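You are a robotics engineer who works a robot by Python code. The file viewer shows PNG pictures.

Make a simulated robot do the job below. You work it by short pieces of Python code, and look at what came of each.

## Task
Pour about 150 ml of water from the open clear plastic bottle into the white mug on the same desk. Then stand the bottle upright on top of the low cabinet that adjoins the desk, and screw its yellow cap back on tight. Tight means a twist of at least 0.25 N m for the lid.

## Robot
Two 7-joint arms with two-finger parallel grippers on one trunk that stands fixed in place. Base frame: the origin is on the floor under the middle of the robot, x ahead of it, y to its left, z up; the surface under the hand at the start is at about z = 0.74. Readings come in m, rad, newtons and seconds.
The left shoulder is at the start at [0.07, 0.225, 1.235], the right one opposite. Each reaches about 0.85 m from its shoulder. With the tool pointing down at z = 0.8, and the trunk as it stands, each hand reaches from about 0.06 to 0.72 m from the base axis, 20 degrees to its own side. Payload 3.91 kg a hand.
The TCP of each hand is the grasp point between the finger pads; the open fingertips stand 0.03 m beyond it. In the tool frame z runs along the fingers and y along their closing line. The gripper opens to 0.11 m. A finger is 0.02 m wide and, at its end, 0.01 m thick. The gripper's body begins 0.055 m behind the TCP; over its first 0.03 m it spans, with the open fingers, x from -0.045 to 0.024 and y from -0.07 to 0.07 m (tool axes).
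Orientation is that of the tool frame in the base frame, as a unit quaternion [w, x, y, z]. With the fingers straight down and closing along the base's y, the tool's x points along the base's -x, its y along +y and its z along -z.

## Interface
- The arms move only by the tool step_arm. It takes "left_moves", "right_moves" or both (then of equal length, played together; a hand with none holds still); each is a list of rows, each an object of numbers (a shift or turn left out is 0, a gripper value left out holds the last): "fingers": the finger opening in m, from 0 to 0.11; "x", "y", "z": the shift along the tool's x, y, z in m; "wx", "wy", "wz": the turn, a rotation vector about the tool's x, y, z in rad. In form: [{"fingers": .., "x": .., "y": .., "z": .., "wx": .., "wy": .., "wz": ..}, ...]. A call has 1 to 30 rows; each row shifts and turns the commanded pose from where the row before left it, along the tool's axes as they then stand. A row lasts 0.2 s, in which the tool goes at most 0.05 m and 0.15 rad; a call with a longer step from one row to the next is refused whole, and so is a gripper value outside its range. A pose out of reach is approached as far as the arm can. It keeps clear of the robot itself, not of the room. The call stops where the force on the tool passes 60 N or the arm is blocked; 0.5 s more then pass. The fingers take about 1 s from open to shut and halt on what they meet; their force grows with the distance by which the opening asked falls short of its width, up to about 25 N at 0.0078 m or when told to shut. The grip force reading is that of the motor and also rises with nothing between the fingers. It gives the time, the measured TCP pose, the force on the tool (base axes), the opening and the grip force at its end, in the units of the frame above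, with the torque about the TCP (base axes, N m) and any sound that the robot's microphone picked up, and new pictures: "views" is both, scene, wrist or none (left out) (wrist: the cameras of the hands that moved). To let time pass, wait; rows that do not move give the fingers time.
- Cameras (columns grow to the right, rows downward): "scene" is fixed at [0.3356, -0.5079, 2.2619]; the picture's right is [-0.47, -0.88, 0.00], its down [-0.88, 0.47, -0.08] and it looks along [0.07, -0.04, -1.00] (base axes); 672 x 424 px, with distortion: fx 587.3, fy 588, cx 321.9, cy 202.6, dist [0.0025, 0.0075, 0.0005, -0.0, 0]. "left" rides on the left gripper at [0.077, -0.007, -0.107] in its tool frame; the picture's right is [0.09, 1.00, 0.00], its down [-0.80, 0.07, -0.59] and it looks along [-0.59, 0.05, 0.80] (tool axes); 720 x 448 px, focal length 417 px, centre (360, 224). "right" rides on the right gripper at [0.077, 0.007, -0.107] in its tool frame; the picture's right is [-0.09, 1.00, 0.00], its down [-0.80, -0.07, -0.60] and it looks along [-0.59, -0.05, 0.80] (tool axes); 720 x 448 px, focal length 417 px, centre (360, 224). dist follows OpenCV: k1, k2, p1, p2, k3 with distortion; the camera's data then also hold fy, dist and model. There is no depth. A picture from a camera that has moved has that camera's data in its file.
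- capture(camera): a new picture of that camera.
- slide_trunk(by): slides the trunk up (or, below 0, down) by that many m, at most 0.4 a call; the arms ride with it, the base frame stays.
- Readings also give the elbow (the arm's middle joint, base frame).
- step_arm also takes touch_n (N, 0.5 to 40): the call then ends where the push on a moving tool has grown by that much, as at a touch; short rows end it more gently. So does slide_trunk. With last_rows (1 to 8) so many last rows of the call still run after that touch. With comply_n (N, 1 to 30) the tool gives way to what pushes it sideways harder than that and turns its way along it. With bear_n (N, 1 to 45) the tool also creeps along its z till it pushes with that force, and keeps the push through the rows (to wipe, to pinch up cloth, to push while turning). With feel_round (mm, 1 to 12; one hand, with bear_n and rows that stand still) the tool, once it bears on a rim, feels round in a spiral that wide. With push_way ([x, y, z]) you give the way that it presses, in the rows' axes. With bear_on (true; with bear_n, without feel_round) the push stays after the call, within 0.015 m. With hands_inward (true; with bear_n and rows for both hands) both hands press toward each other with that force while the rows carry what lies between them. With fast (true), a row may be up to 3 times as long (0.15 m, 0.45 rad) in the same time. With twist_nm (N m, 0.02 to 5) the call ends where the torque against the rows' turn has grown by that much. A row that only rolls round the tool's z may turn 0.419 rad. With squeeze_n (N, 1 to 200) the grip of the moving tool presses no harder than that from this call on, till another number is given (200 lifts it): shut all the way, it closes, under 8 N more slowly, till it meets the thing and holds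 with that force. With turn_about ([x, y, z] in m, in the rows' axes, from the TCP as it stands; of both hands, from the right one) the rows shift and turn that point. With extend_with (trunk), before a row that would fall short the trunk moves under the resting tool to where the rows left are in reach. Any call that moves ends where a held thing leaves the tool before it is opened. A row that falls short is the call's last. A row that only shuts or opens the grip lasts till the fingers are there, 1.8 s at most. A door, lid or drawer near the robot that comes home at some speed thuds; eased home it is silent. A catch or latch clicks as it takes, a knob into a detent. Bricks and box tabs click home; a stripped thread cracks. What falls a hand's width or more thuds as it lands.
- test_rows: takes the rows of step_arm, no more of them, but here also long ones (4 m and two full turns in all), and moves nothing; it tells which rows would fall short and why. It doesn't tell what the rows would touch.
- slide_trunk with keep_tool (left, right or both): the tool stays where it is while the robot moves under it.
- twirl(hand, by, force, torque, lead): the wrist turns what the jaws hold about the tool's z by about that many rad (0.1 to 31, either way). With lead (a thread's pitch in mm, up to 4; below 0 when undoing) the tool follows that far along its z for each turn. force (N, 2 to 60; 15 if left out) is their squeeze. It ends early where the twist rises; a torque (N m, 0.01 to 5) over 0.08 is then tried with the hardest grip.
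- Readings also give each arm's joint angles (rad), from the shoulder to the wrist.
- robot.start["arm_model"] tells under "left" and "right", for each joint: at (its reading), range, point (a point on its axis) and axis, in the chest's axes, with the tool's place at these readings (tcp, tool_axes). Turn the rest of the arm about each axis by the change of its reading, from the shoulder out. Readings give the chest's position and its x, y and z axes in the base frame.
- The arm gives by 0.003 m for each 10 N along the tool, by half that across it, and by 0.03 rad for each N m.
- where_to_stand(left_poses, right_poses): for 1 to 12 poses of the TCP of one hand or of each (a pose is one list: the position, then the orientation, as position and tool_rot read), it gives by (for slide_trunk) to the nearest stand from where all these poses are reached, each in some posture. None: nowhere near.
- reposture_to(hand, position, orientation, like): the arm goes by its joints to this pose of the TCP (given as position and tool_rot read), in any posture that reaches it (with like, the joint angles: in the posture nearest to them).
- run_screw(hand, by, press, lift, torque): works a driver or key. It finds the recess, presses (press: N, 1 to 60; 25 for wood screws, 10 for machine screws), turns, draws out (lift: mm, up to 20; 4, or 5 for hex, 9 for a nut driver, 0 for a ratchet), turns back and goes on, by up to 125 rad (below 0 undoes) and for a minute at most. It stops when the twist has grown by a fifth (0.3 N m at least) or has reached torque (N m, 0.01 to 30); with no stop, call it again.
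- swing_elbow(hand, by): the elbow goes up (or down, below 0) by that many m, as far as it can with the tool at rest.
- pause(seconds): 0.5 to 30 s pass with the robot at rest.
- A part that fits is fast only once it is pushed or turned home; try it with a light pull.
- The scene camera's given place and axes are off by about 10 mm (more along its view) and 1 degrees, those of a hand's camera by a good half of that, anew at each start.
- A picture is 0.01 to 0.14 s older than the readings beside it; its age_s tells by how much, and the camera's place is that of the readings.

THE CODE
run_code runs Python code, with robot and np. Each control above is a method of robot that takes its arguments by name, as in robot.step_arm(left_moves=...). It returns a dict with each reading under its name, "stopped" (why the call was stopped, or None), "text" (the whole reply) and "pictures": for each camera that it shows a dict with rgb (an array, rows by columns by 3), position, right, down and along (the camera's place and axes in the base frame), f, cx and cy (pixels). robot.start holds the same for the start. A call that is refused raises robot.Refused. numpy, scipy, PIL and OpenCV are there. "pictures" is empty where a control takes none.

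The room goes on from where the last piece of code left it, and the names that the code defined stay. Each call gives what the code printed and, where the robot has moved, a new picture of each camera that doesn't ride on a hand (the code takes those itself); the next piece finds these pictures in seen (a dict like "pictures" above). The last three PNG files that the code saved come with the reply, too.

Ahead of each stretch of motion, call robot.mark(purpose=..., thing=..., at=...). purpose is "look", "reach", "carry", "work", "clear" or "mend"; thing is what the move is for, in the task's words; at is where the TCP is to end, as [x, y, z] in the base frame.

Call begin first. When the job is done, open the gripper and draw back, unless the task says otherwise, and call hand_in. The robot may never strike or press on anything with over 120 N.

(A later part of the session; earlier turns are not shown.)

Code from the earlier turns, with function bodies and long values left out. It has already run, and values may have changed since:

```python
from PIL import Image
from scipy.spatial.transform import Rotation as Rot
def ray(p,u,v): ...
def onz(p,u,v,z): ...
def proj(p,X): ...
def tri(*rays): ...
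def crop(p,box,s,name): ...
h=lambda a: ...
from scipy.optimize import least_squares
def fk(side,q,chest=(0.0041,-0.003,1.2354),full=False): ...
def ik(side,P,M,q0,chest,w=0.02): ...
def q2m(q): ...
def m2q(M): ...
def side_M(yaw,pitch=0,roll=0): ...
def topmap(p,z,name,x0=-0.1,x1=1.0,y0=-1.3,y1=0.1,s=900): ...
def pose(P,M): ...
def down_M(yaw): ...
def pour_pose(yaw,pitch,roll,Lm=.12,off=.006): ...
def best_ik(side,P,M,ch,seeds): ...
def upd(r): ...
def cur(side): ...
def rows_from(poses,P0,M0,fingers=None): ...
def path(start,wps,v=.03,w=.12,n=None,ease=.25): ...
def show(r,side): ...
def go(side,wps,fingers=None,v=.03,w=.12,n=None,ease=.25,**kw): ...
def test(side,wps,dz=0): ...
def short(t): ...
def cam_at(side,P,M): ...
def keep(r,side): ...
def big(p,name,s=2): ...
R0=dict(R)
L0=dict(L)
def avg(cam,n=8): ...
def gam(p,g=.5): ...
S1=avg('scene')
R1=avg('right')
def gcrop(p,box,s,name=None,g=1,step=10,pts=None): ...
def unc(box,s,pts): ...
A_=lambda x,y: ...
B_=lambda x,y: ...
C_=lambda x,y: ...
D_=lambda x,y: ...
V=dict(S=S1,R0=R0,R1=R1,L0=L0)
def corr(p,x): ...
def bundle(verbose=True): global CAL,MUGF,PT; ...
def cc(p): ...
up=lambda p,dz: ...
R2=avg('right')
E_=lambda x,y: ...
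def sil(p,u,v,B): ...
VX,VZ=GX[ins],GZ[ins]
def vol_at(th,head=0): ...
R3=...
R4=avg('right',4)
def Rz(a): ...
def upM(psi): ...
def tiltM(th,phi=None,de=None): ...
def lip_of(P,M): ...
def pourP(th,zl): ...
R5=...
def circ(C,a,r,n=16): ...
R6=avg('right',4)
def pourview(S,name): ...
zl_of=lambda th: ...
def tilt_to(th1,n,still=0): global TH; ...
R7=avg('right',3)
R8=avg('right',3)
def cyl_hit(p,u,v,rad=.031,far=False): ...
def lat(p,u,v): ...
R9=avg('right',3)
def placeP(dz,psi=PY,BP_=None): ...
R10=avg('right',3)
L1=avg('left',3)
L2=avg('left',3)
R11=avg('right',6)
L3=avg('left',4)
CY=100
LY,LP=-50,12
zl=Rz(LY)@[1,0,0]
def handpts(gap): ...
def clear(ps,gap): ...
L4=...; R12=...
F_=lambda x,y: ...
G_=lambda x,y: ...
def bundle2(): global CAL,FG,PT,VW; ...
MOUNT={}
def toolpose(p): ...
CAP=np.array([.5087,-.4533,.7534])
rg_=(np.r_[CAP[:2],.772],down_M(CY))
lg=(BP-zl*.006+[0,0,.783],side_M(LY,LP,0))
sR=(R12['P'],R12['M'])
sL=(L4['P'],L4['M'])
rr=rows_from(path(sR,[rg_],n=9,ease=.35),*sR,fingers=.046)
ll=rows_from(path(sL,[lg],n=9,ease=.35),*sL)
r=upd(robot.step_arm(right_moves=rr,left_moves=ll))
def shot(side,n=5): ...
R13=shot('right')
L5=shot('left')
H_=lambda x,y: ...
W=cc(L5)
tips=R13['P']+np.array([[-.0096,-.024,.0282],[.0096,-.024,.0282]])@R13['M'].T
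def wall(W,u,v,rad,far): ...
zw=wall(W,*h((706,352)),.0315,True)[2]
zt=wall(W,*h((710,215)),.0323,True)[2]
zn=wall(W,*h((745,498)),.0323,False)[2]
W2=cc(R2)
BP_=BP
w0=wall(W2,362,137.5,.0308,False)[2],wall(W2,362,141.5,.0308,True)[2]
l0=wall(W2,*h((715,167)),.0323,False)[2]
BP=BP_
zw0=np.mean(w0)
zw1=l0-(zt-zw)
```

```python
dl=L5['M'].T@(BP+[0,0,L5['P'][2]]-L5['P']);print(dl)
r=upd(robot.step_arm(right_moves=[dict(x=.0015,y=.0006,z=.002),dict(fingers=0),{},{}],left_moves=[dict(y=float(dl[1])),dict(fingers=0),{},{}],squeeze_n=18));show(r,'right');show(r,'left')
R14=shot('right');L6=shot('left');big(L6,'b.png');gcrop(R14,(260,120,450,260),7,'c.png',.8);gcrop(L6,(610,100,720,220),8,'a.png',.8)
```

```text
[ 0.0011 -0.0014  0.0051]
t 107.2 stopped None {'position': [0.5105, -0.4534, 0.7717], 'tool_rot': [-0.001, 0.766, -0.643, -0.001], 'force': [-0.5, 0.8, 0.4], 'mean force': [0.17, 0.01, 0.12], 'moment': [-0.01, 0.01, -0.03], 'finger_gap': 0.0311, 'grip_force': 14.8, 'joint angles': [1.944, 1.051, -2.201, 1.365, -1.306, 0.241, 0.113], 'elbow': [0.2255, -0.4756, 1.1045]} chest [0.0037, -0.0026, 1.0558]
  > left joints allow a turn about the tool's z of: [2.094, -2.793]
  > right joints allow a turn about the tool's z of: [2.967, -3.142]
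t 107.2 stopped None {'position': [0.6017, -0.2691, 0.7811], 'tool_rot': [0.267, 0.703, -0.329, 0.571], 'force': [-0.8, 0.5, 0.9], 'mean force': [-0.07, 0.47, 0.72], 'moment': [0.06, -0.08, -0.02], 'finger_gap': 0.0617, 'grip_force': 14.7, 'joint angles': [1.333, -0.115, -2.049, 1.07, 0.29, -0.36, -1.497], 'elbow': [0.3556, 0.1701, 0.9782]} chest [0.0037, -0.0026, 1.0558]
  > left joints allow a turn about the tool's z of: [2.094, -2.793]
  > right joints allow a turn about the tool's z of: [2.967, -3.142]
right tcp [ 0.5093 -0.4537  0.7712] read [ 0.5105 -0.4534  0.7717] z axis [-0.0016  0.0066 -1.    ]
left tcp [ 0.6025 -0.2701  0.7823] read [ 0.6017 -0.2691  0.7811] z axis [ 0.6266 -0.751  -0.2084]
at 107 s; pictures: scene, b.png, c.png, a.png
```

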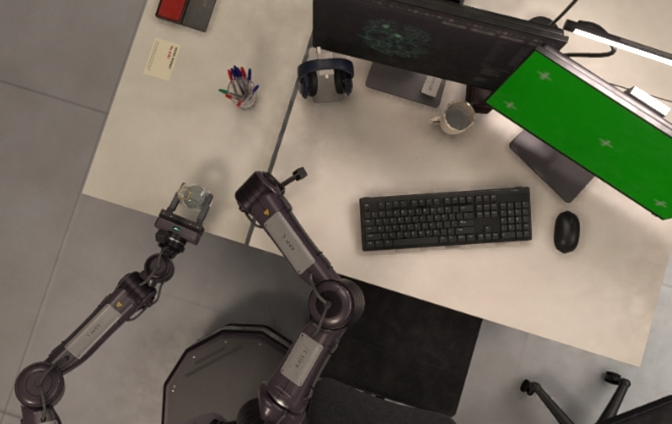

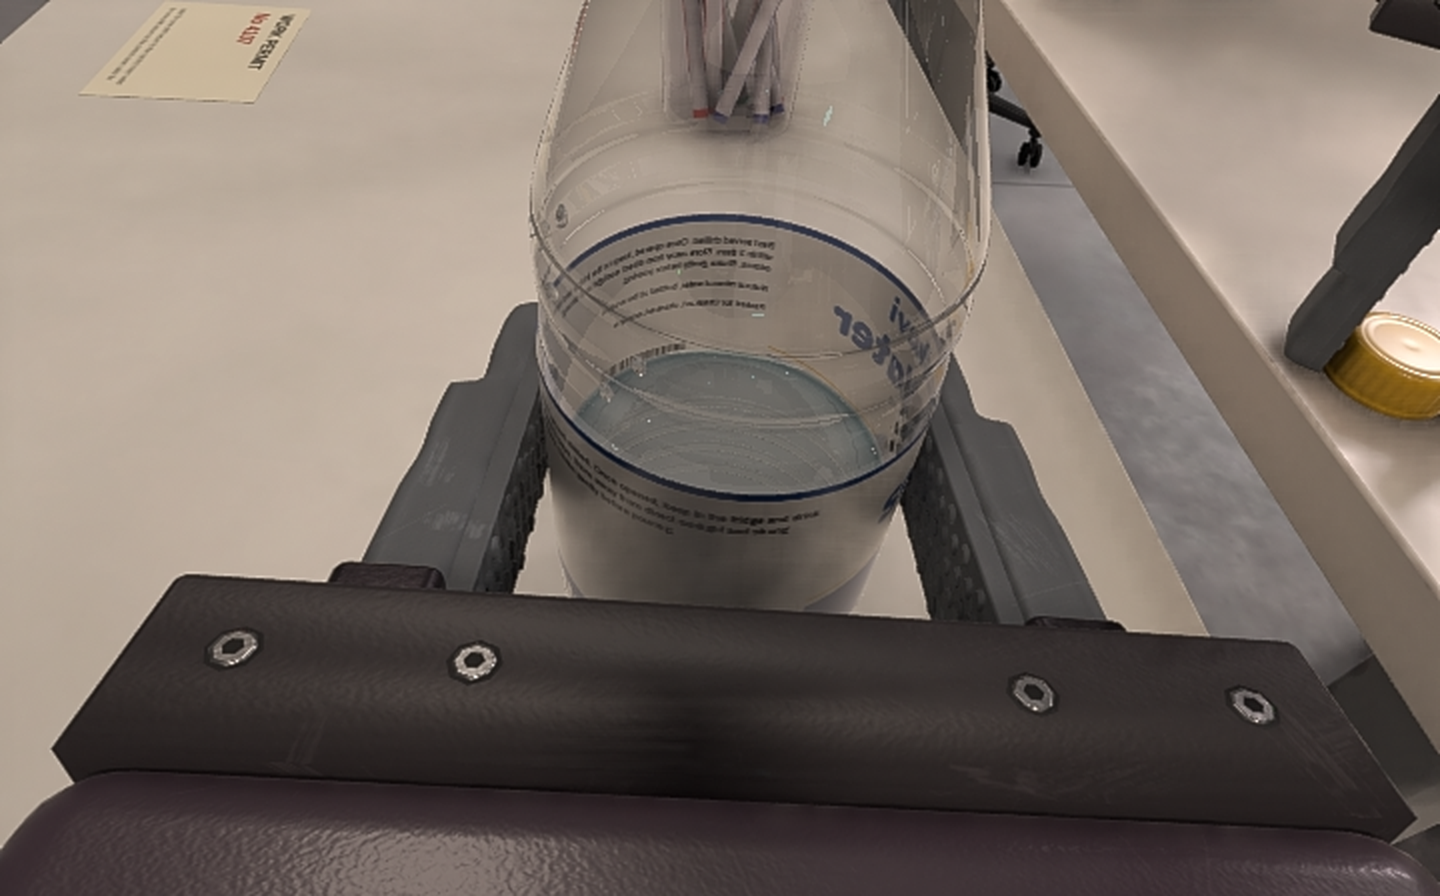

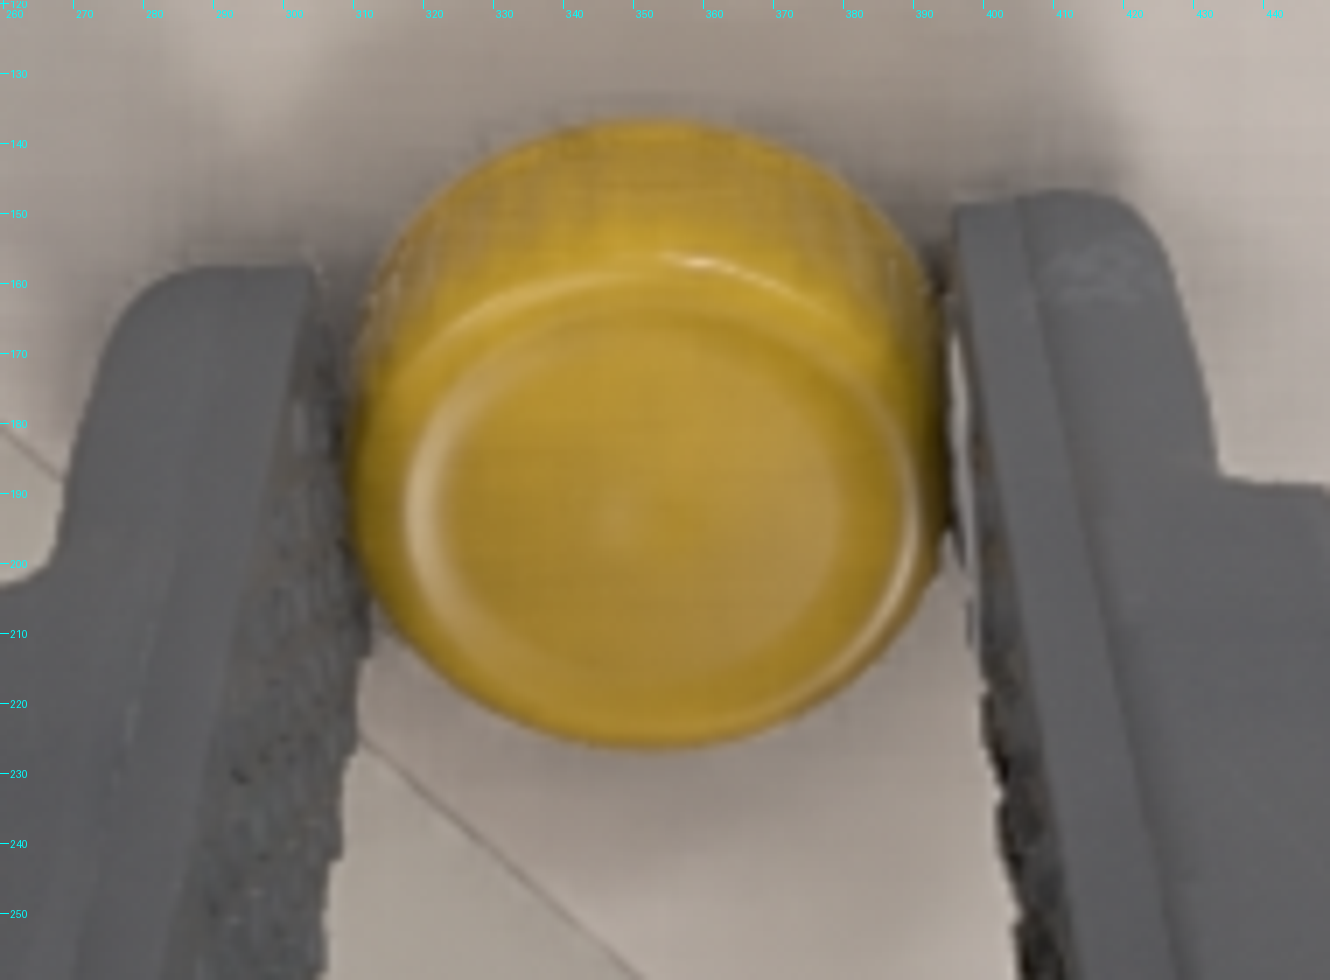

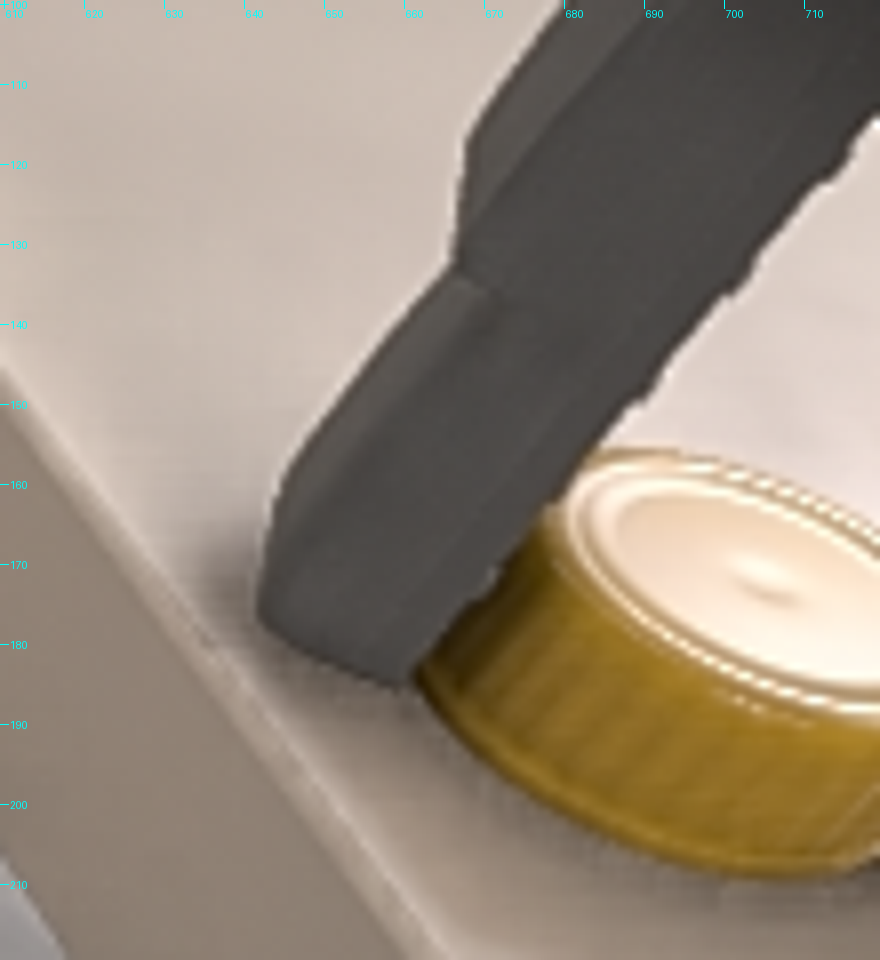

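```python
X=onz(cc(R14),*H_(650,514),.753);CAPT=R14['M'].T@(X-R14['P']);CAPAX=R14['M'].T@[0,0,-1];print(CAPT,CAPAX)
CY2=252;Md=down_M(CY2)
hov=(BP-Md[:,0]*.02+[0,0,.962],Md)
wps=[(np.r_[CAP[:2]+[.004,.008],.83],down_M(CY+20)),(np.r_[.555,-.365,.945],down_M(CY+100)),hov]
s=(R14['P'],R14['M']);ps=path(s,wps,n=26);rr=rows_from(ps,*s)
print(clear(ps,.031),max(np.linalg.norm([x['wx'],x['wy'],x['wz']]) for x in rr))
t=test('right',wps+[(BP+[0,0,.925],down_M(a)) for a in (CY2,130,10,-50)]);print(t)
if t.startswith('every'):
    robot.mark(purpose='carry',thing='yellow cap onto the bottle',at=[float(BP[0]),float(BP[1]),.928])
    r=upd(robot.step_arm(right_moves=rr));show(r,'right')
    R15=shot('right',8);big(R15,'a.png');gcrop(R15,(280,20,420,240),5,'b.png',.8,pts=proj(cc(R15),np.r_[circ(BP+[0,0,.904],[0,0,1],.0122),circ(BP+[0,0,.892],[0,0,1],.016)]));L7=shot('left',3)
```

```text
[-0.0009 -0.0001  0.0182] [ 0.0068 -0.0004  1.    ]
[0.028  0.0021] 0.13569432819020238
every row is in reach
t 112.7 stopped None {'position': [0.5999, -0.294, 0.9612], 'tool_rot': [0.001, 0.81, 0.586, 0.0], 'force': [-0.6, -0.7, 0.5], 'moment': [0.01, 0.03, 0.03], 'finger_gap': 0.0311, 'grip_force': 15.0, 'joint angles': [2.316, 0.361, -2.566, 1.14, -1.281, 0.888, -2.269], 'elbow': [0.29, -0.3206, 1.237]} chest [0.0045, -0.0013, 1.0556]
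  > right joints allow a turn about the tool's z of: [5.411, -0.698]
right tcp [ 0.6004 -0.2932  0.9607] read [ 0.5999 -0.294   0.9612] z axis [ 0.002  -0.0031 -1.    ]
left tcp [ 0.6025 -0.2698  0.7823] read [ 0.6016 -0.2687  0.7812] z axis [ 0.6265 -0.7511 -0.2081]
at 113 s; pictures: scene, a.png, b.png
```

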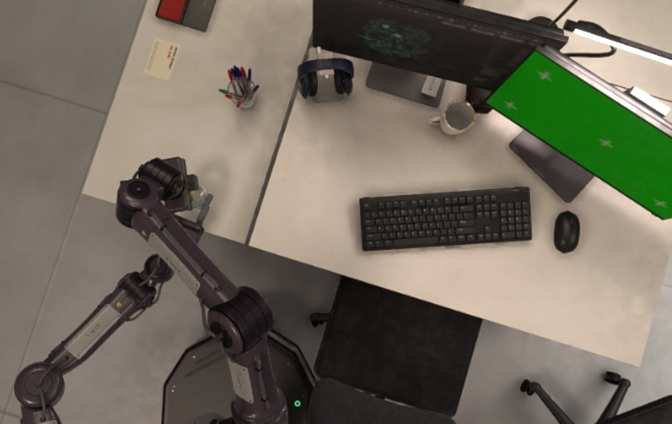

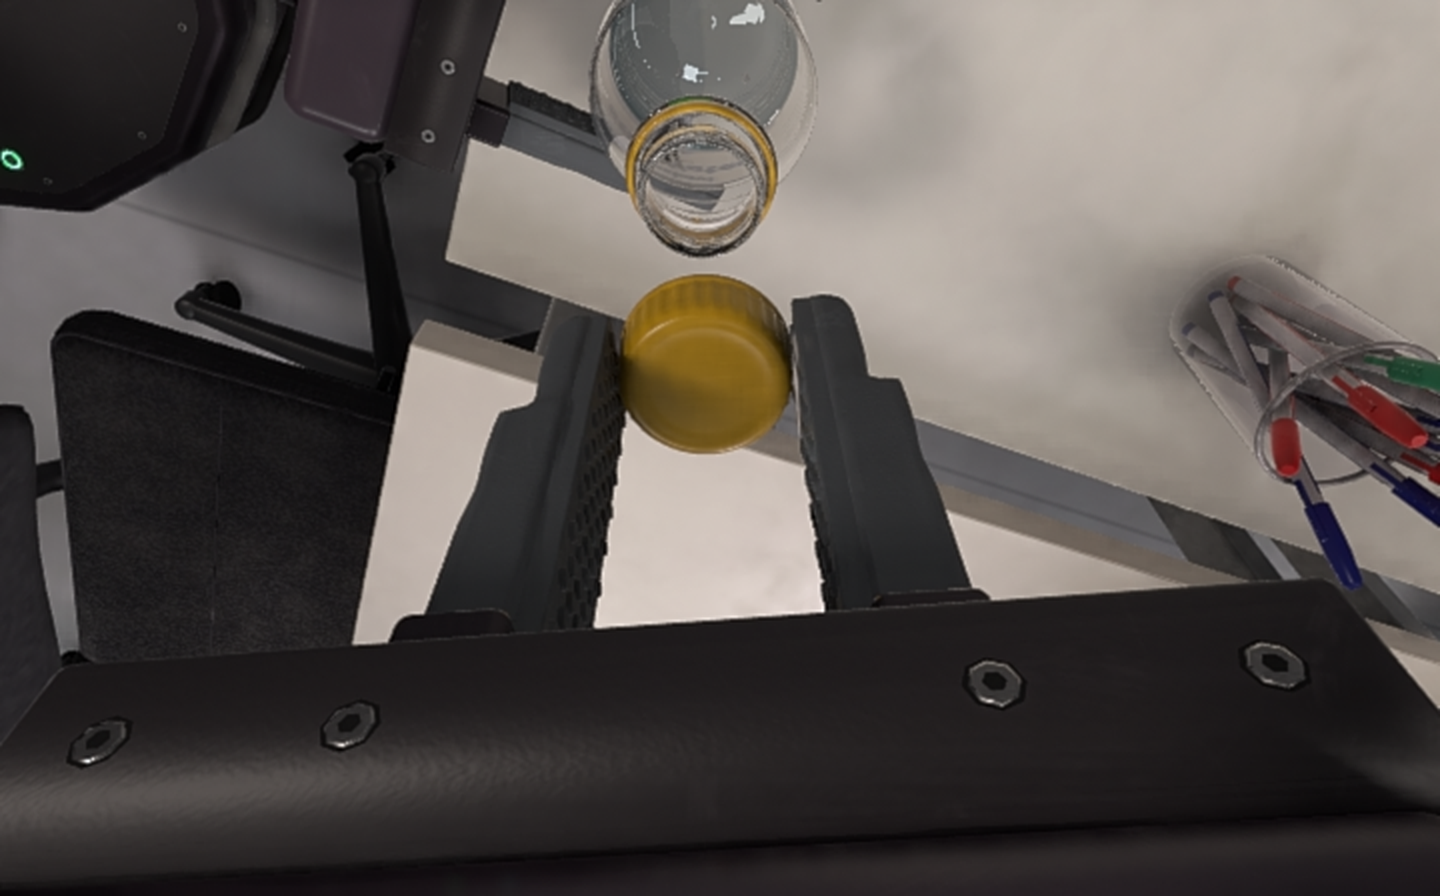

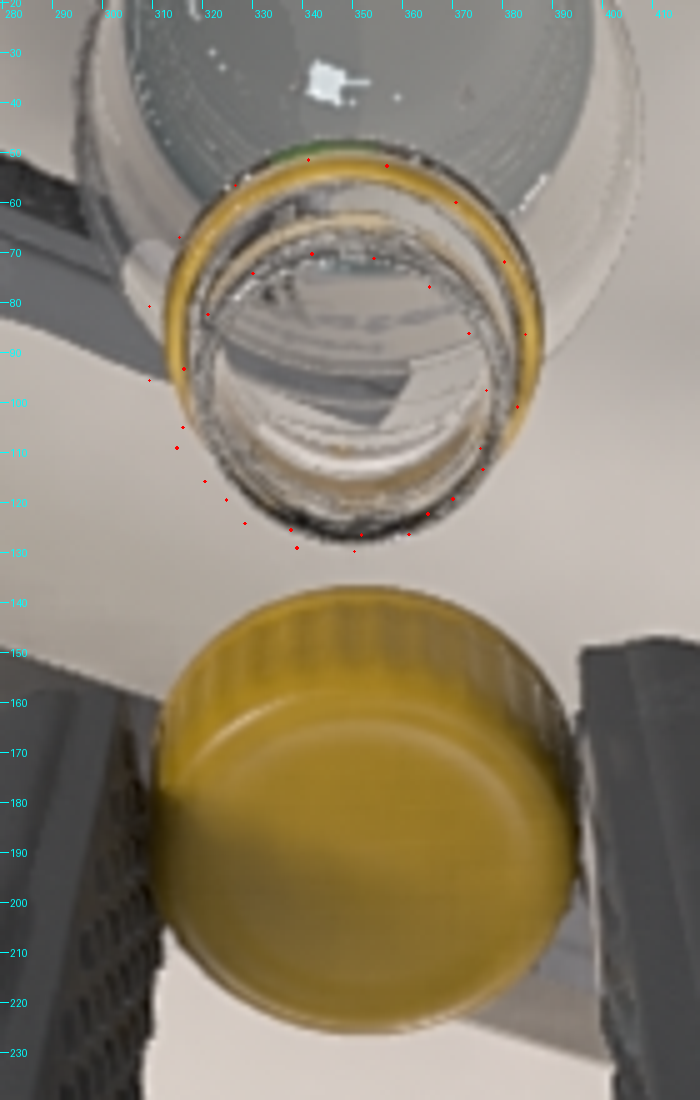

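```python
W=cc(R15);I_=lambda x,y:unc((280,20),5,[(x,y)])[0]
def fitc(W,uvs,z):
    X=np.array([onz(W,*u,z)[:2] for u in uvs]);s=least_squares(lambda c:np.linalg.norm(X-c[:2],axis=1)-c[2],np.r_[X.mean(0),.013]);return s.x,s.fun.round(4)
rim=[I_(*u) for u in ((195,395),(235,290),(350,241),(463,290),(508,395),(463,503),(355,545),(240,500))]
flange=[I_(*u) for u in ((164,335),(180,250),(235,180),(350,142),(470,183),(525,255),(544,335))]
c1_,e=fitc(W,rim,.904);print(c1_,e);c2_,e=fitc(W,flange,.8875);print(c2_,e)
N=np.r_[c1_[:2],.904];print('neck in tool',R15['M'].T@(N-R15['P']))
gcrop(R15,(305,40,395,135),11,'a.png',.8,pts=proj(W,np.r_[circ(N,[0,0,1],.0125,24),circ(N,[0,0,1],.0108,24),circ(N-[0,0,.0165],[0,0,1],.0165,24)]))
```

```text
[ 0.6069 -0.2759  0.0124] [ 0.      0.     -0.     -0.0001  0.0001  0.0001 -0.0001  0.    ]
[ 0.6066 -0.2767  0.0163] [-0.0001  0.      0.0001 -0.     -0.     -0.0001  0.0001]
neck in tool [0.0186 0.0006 0.0566]
at 113 s; pictures: a.png
```

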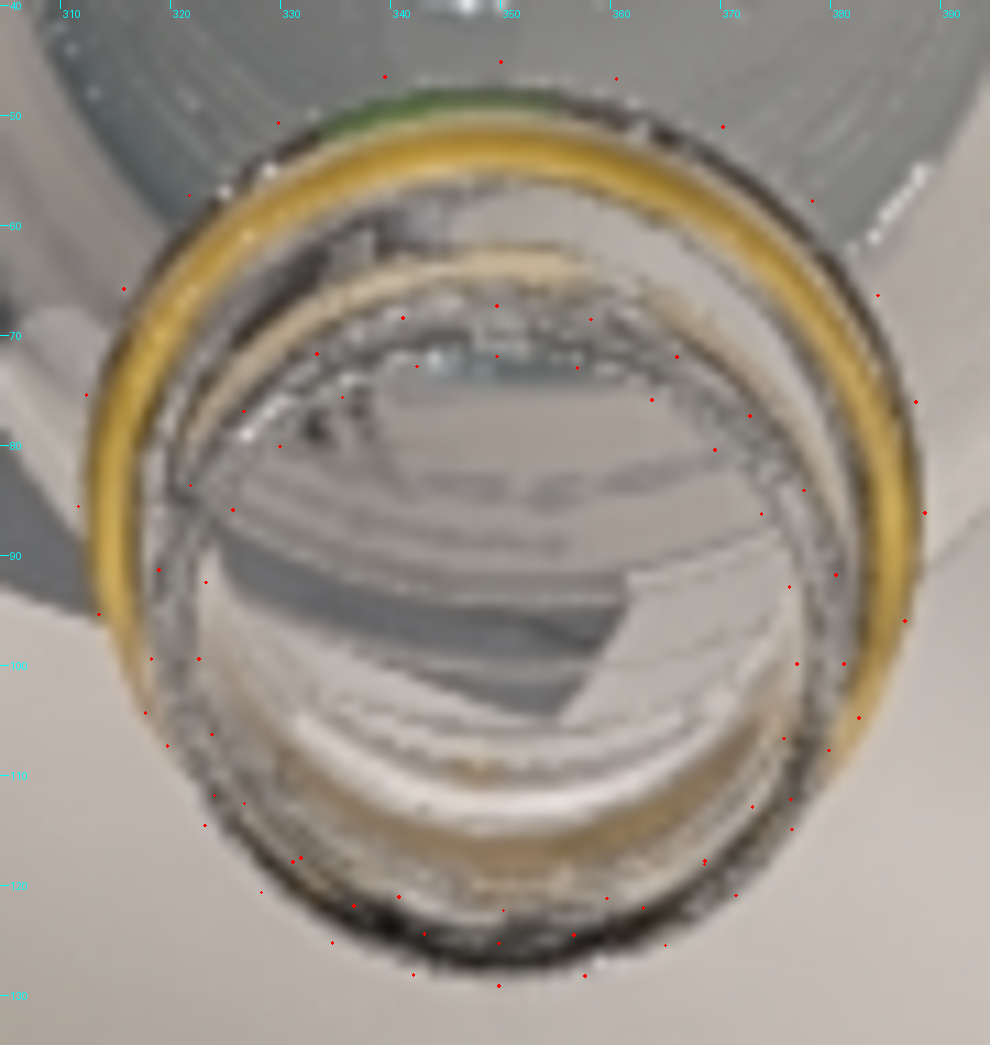

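```python
N=N+R15['M'][:,0]*.0004
CAPB=CAPT+CAPAX*.013
Mlev=R15['M']@Rot.align_vectors([R15['M'].T@[0,0,-1]],[CAPAX*.5+np.array([0,0,.5])])[0].as_matrix()
s=(R15['P'],R15['M']);Pt=N+[0,0,.003]-Mlev@CAPB
ps=path(s,[(Pt+[0,0,.009]-Mlev[:,0]*.002,Mlev),(Pt,Mlev)],n=7,ease=.35)
r=upd(robot.step_arm(right_moves=rows_from(ps,*s)));show(r,'right')
R16=shot('right',8);W=cc(R16)
print('cap bottom',R16['P']+R16['M']@CAPB,'neck',N)
FL=np.r_[c2_[:2],.8875]
gcrop(R16,(290,85,415,235),7,'a.png',.8,pts=proj(W,circ(FL,[0,0,1],c2_[2],24)))
```

```text
t 114.4 stopped None {'position': [0.6057, -0.2744, 0.9381], 'tool_rot': [0.002, 0.811, 0.586, 0.001], 'force': [0.3, 0.6, -0.6], 'moment': [0.01, 0.02, 0.01], 'finger_gap': 0.0311, 'grip_force': 14.8, 'joint angles': [2.265, 0.353, -2.52, 1.15, -1.246, 0.841, -2.201], 'elbow': [0.2988, -0.3191, 1.2232]} chest [0.0045, -0.0015, 1.0556]
  > right joints allow a turn about the tool's z of: [5.236, -0.698]
right tcp [ 0.6052 -0.2745  0.938 ] read [ 0.6057 -0.2744  0.9381] z axis [ 0.0026 -0.0042 -1.    ]
cap bottom [ 0.6049 -0.2754  0.9068] neck [ 0.6071 -0.2755  0.904 ]
at 114 s; pictures: scene, a.png
```

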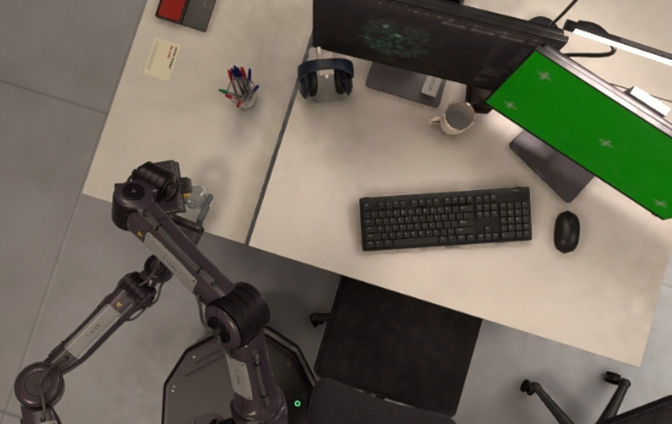

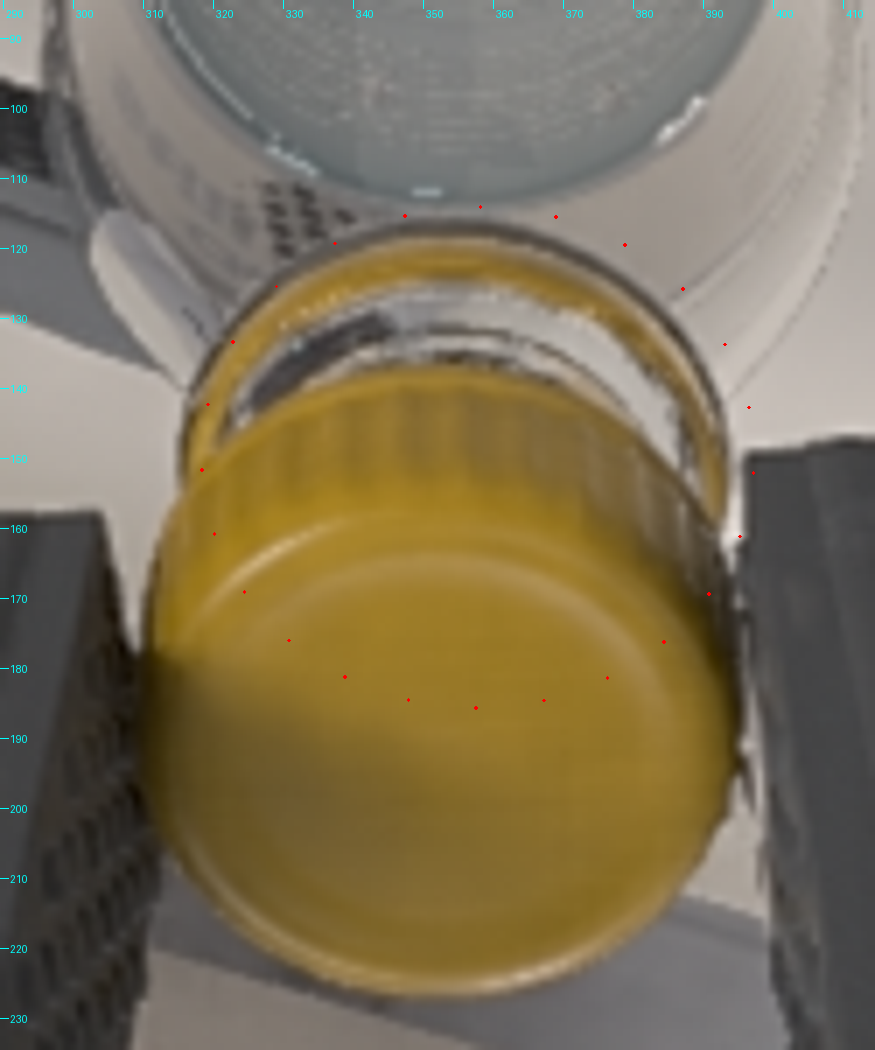

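```python
J_=lambda x,y:unc((290,85),7,[(x,y)])[0]
c3_,e=fitc(W,[J_(*u) for u in ((179,460),(195,380),(270,283),(360,233),(455,218),(560,240),(650,300),(712,385),(731,470))],.8875);print(c3_,e)
N2=np.r_[c3_[:2]+(N[:2]-c2_[:2]),.904]
d=R16['M'].T@(N2-R16['P'])-CAPB;print('to go',d)
if np.linalg.norm(d[:2])<.003:
    rows=[dict(x=float(d[0]),y=float(d[1]),z=.0005),dict(z=.001)]+[dict(z=.0012)]*12
    r=upd(robot.step_arm(right_moves=rows,touch_n=4));show(r,'right');show(r,'left')
    R17=shot('right',8);gcrop(R17,(290,85,415,235),7,'a.png',.8);print('cap bottom',R17['P']+R17['M']@CAPB)
```

```text
[ 0.605  -0.2768  0.0163] [-0.0001  0.     -0.      0.0001  0.0001 -0.     -0.0002 -0.      0.0001]
to go [-0.0001  0.0006  0.0028]
t 117.7 stopped stopped in row 14 (right hand): the force on the tool changed by as much as was asked; the commanded pose now lies on the row's line, as far along as the tool got {'position': [0.6063, -0.2753, 0.9272], 'tool_rot': [0.001, 0.811, 0.586, 0.0], 'force': [-1.0, -0.7, -0.8], 'moment': [-0.01, 0.02, 0.01], 'finger_gap': 0.0311, 'grip_force': 15.0, 'joint angles': [2.248, 0.365, -2.512, 1.161, -1.232, 0.819, -2.187], 'elbow': [0.3032, -0.321, 1.2219]} chest [0.0046, -0.0014, 1.0555]
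  > right joints allow a turn about the tool's z of: [5.236, -0.698]
  > stopped in row 14 (right hand): the force on the tool changed by as much as was asked; the commanded pose now lies on the row's line, as far along as the tool got
t 117.7 stopped stopped in row 14 (right hand): the force on the tool changed by as much as was asked; the commanded pose now lies on the row's line, as far along as the tool got {'position': [0.6018, -0.2688, 0.7812], 'tool_rot': [0.267, 0.703, -0.329, 0.572], 'force': [0.2, 0.9, 0.7], 'moment': [0.02, -0.01, -0.01], 'finger_gap': 0.0618, 'grip_force': 15.3, 'joint angles': [1.335, -0.115, -2.047, 1.072, 0.288, -0.361, -1.497], 'elbow': [0.3556, 0.1701, 0.9782]} chest [0.0046, -0.0014, 1.0555]
  > right joints allow a turn about the tool's z of: [5.236, -0.698]
  > stopped in row 14 (right hand): the force on the tool changed by as much as was asked; the commanded pose now lies on the row's line, as far along as the tool got
right tcp [ 0.6055 -0.2739  0.9269] read [ 0.6063 -0.2753  0.9272] z axis [ 0.0027 -0.0028 -1.    ]
cap bottom [ 0.6052 -0.2747  0.8957]
at 118 s; pictures: scene, a.png
```

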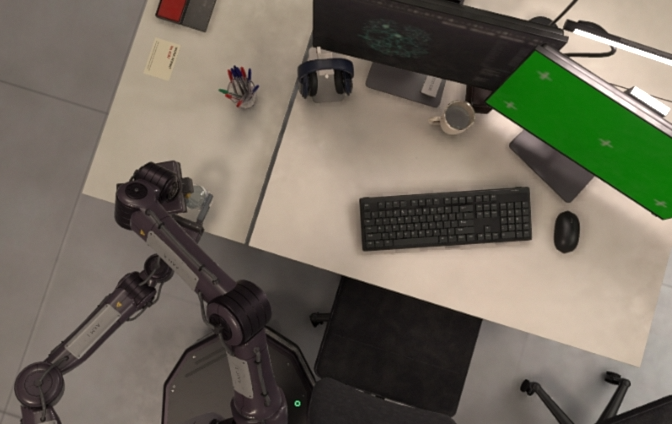

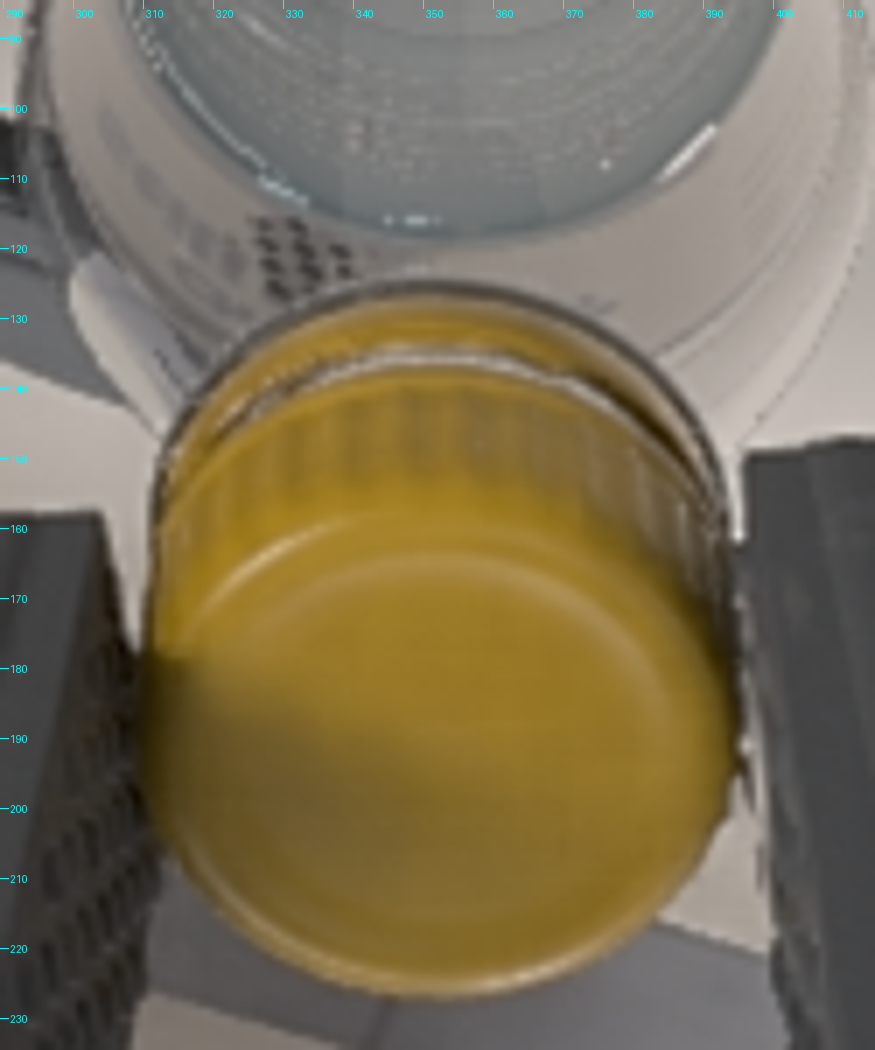

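```python
robot.mark(purpose='work',thing='screw the yellow cap on tight',at=[.6055,-.275,.923])
rows=[dict(wz=.17) for _ in range(29)]
print(robot.test_rows(right_moves=rows)['text'])
r=upd(robot.step_arm(right_moves=rows,bear_n=4,twist_nm=.35,squeeze_n=25));show(r,'right');show(r,'left')
R18=shot('right',6);gcrop(R18,(290,85,415,235),7,'a.png',.8);print('cap bottom',R18['P']+R18['M']@CAPB);L8=shot('left',3);big(L8,'b.png')
```

```text
every row is in reach
t 123.8 stopped stopped in row 29 (right hand): the torque grew by the amount asked; the commanded pose is now the measured one {'position': [0.6075, -0.2745, 0.9239], 'tool_rot': [0.001, 0.1, 0.995, -0.003], 'force': [0.4, -0.1, -0.3], 'moment': [0.02, 0.0, -0.44], 'finger_gap': 0.0305, 'grip_force': 23.5, 'joint angles': [2.119, 0.435, -2.241, 1.058, -1.47, 0.621, 2.258], 'elbow': [0.3137, -0.3378, 1.193]} chest [0.0047, -0.0015, 1.0555]
  > right joints allow a turn about the tool's z of: [0.698, -5.411]
  > stopped in row 29 (right hand): the torque grew by the amount asked; the commanded pose is now the measured one
t 123.8 stopped stopped in row 29 (right hand): the torque grew by the amount asked; the commanded pose is now the measured one {'position': [0.6033, -0.2698, 0.7816], 'tool_rot': [0.267, 0.704, -0.33, 0.569], 'force': [-0.1, 0.7, 0.9], 'moment': [0.11, -0.03, 0.41], 'finger_gap': 0.0614, 'grip_force': 13.9, 'joint angles': [1.339, -0.112, -2.046, 1.075, 0.283, -0.358, -1.496], 'elbow': [0.3564, 0.1736, 0.9796]} chest [0.0047, -0.0015, 1.0555]
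  > right joints allow a turn about the tool's z of: [0.698, -5.411]
  > stopped in row 29 (right hand): the torque grew by the amount asked; the commanded pose is now the measured one
right tcp [ 0.6044 -0.275   0.9244] read [ 0.6075 -0.2745  0.9239] z axis [-0.     -0.0056 -1.    ]
cap bottom [ 0.6051 -0.2754  0.8932]
left tcp [ 0.603  -0.2697  0.7829] read [ 0.6033 -0.2698  0.7816] z axis [ 0.6269 -0.7503 -0.2098]
at 124 s; pictures: scene, a.png, b.png
```

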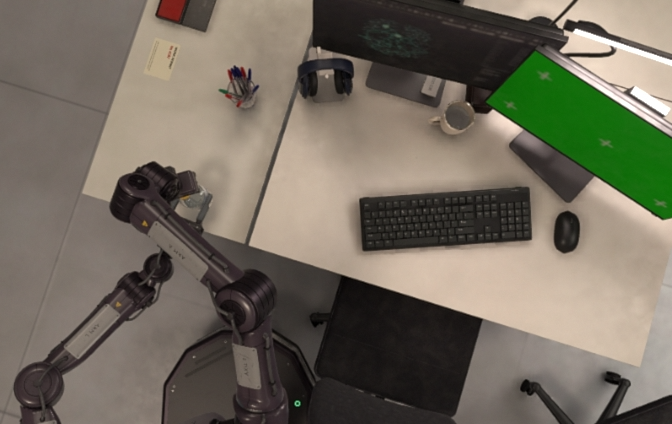

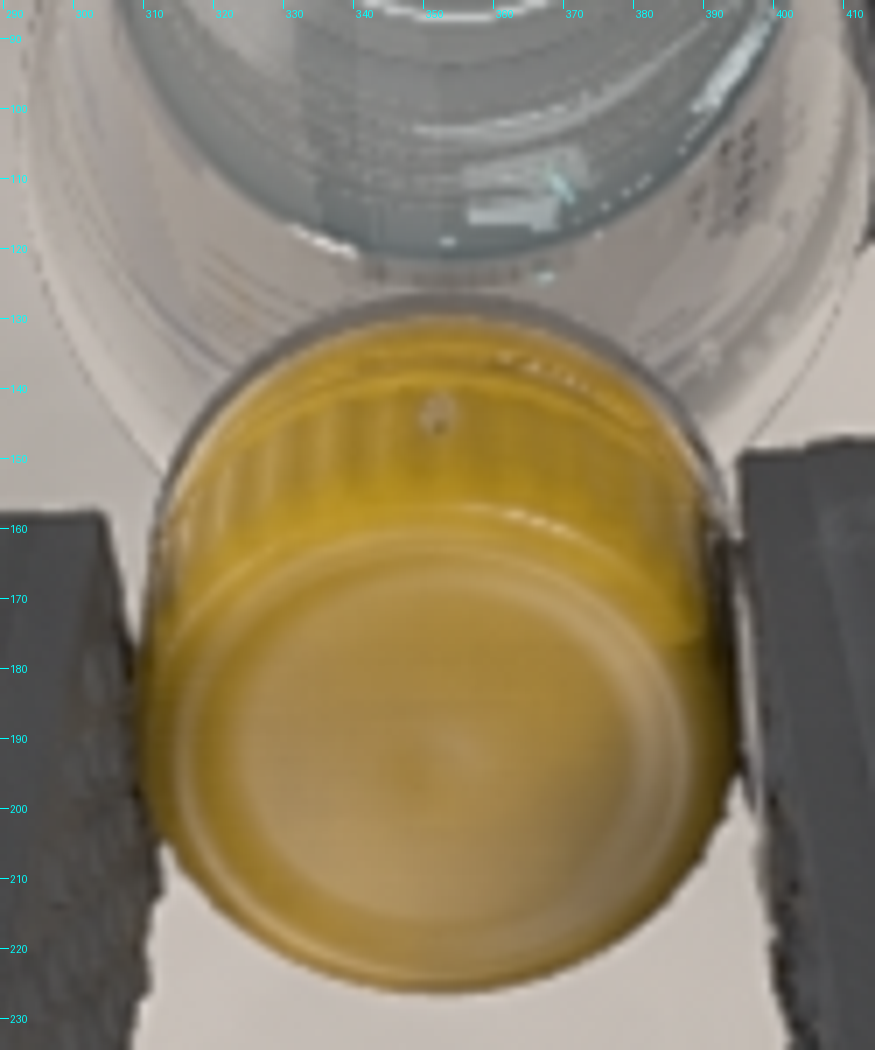

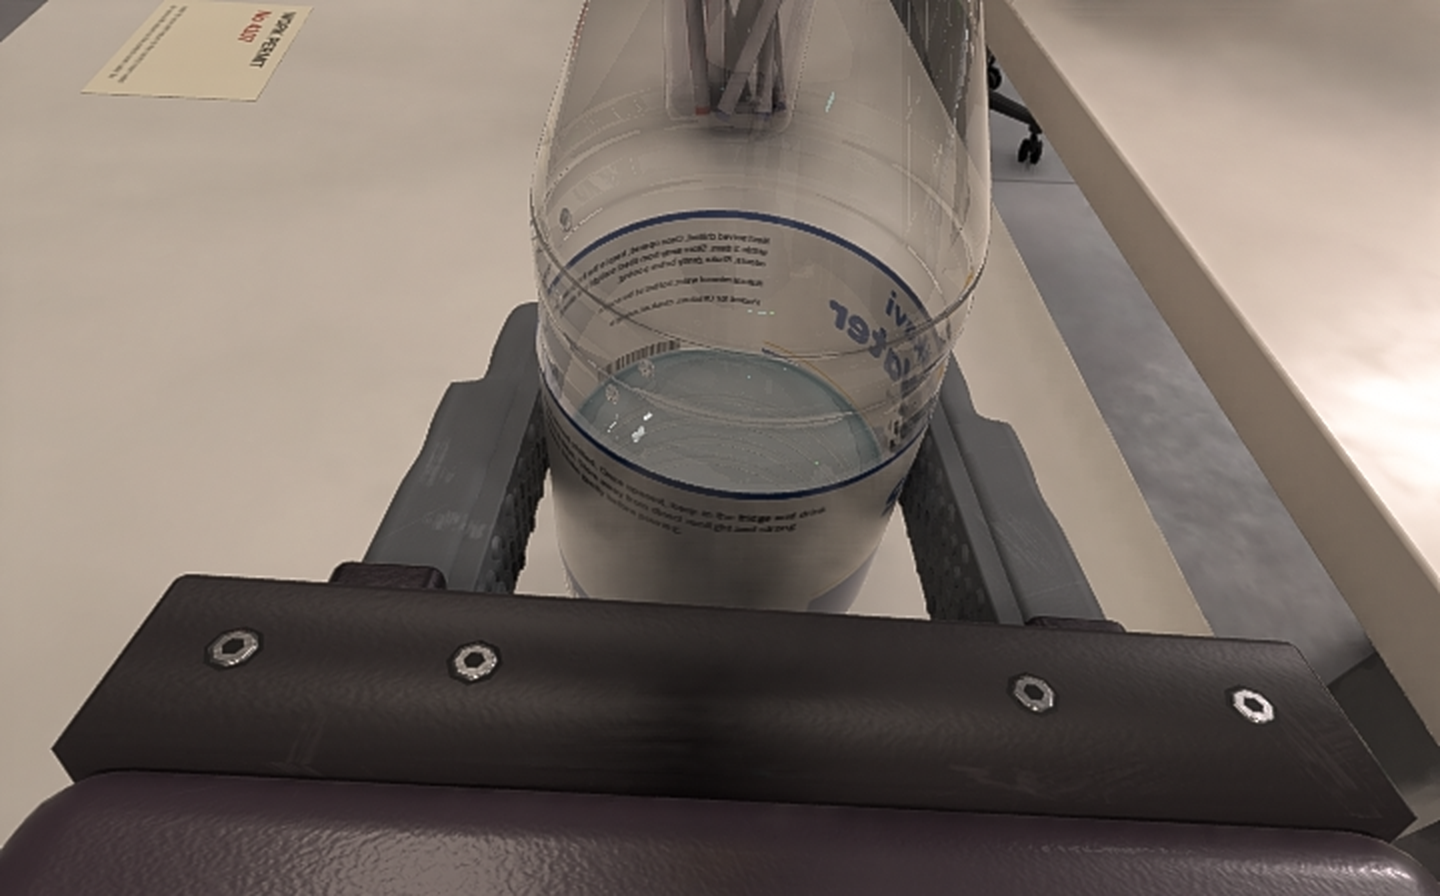

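```python
r=upd(robot.pause(seconds=.6));print(r['right_moment'],r['left_moment'],r['right_mean force'])
if -r['right_moment'][2]>.33:
    s=cur('right');end=(np.array([.55,-.36,1.0]),s[1])
    robot.mark(purpose='clear',thing='yellow cap on the bottle',at=end[0].tolist())
    ps=path(s,[(s[0]+[0,0,.03],s[1]),end],v=.018)
    rows=[dict(fingers=.06)]+rows_from(ps,*s)
    t=robot.test_rows(right_moves=rows)['text'];print(t)
    if t.startswith('every'):
        r=upd(robot.step_arm(right_moves=rows));show(r,'right');show(r,'left')
        R19=shot('right',6);big(R19,'a.png')
```

```text
[0.0, -0.08, -0.45] [0.07, -0.06, 0.42] [0.76, -0.04, -0.81]
every row is in reach
t 127.8 stopped None {'position': [0.5485, -0.3602, 0.9995], 'tool_rot': [0.003, 0.093, 0.996, -0.003], 'force': [0.7, 0.6, 0.6], 'moment': [0.01, -0.01, 0.01], 'finger_gap': 0.0597, 'grip_force': 0.0, 'joint angles': [2.477, 0.548, -2.571, 1.255, -1.449, 0.808, 2.128], 'elbow': [0.245, -0.3734, 1.2496]} chest [0.0043, -0.0018, 1.0557]
  > right joints allow a turn about the tool's z of: [0.0, 0.0]
t 127.8 stopped None {'position': [0.6006, -0.27, 0.7828], 'tool_rot': [0.271, 0.702, -0.333, 0.568], 'force': [0.2, -0.1, 1.9], 'moment': [0.11, -0.04, 0.01], 'finger_gap': 0.0614, 'grip_force': 14.0, 'joint angles': [1.337, -0.11, -2.047, 1.072, 0.286, -0.342, -1.496], 'elbow': [0.3571, 0.176, 0.9791]} chest [0.0043, -0.0018, 1.0557]
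  > right joints allow a turn about the tool's z of: [0.0, 0.0]
right tcp [ 0.5488 -0.3592  0.9981] read [ 0.5485 -0.3602  0.9995] z axis [ 0.0056 -0.0047 -1.    ]
at 128 s; pictures: scene, a.png
```

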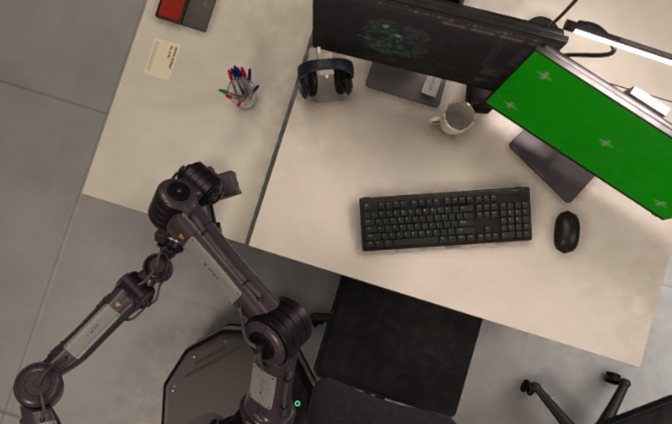

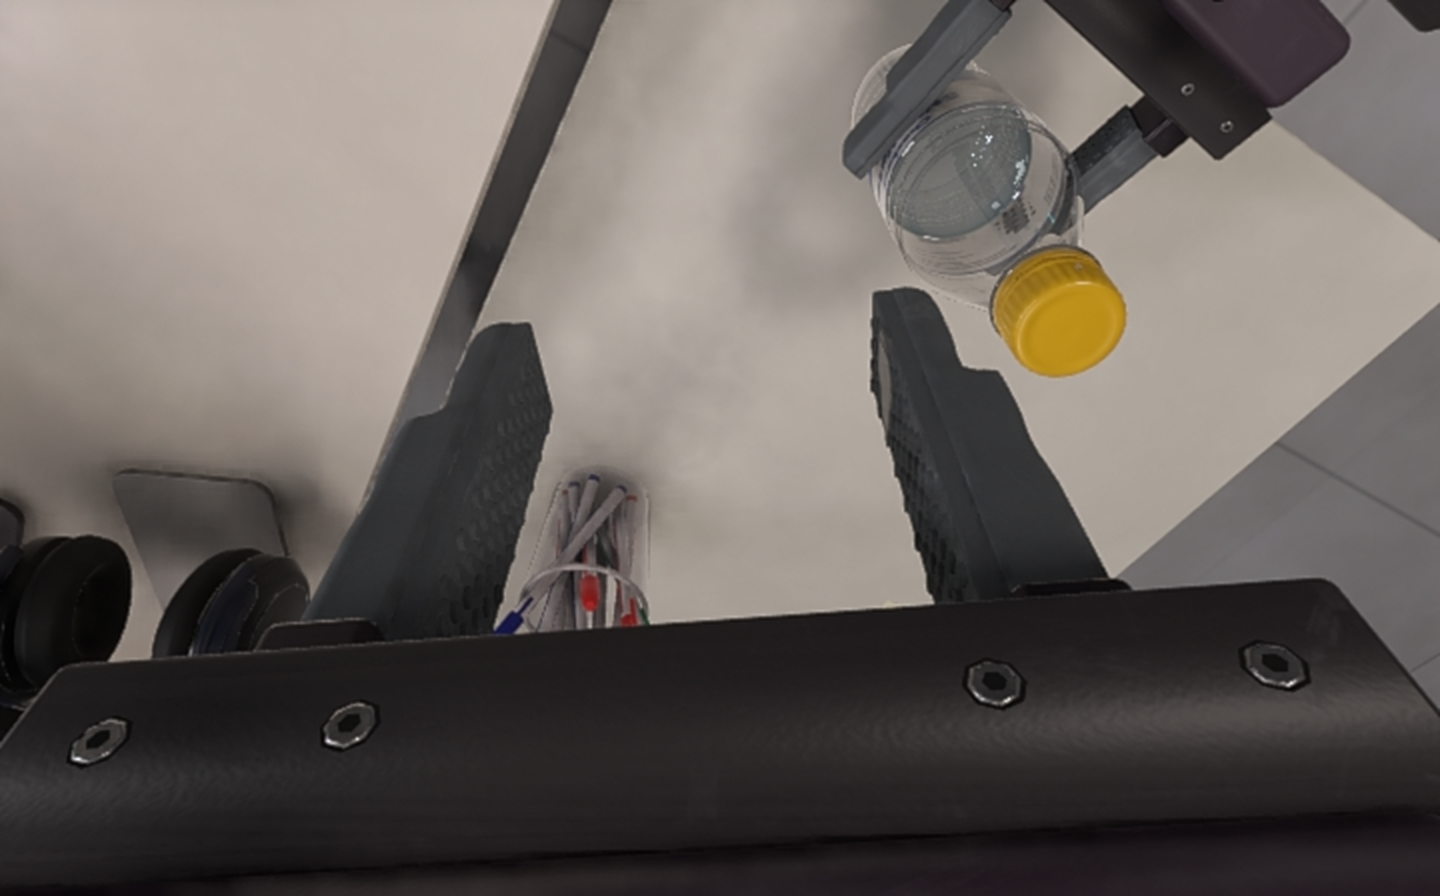

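```python
s=cur('left');end=(BP-zl*.14+[0,0,.895],side_M(LY,8,0))
robot.mark(purpose='clear',thing='capped bottle on the low cabinet',at=end[0].tolist())
ps=path(s,[(s[0]-zl*.06+[0,0,.025],s[1]),end],v=.02)
rows=[dict(fingers=.1)]+rows_from(ps,*s)
t=robot.test_rows(left_moves=rows)['text'];print(t)
if t.startswith('every'):
    r=upd(robot.step_arm(left_moves=rows));show(r,'left')
    L9=shot('left',6);big(L9,'a.png');gcrop(L9,(310,0,440,110),9,'b.png',.8)
    Sf=avg('scene',6);dif=np.abs(Sf['rgbf']-S1['rgbf']).max(2)
    im=np.vstack([Sf['rgb'],np.repeat(np.clip(dif*4,0,255)[...,None],3,2).astype(np.uint8)]);Image.fromarray(im).resize((1008,1272),Image.LANCZOS).save('c.png')
```

```text
every row is in reach
t 131.5 stopped None {'position': [0.5166, -0.1684, 0.8929], 'tool_rot': [0.276, 0.686, -0.316, 0.595], 'force': [-0.1, 0.2, -0.1], 'moment': [0.0, -0.01, -0.01], 'finger_gap': 0.1005, 'grip_force': 0.0, 'joint angles': [1.593, 0.333, -2.039, 1.857, 0.356, -0.634, -1.6], 'elbow': [0.3612, 0.3065, 1.0543]} chest [0.0044, 0.0003, 1.0555]
  > left joints allow a turn about the tool's z of: [1.92, -5.236]
left tcp [ 0.5172 -0.1686  0.8929] read [ 0.5166 -0.1684  0.8929] z axis [ 0.6402 -0.755  -0.142 ]
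at 131 s; pictures: scene, a.png, b.png, c.png
```

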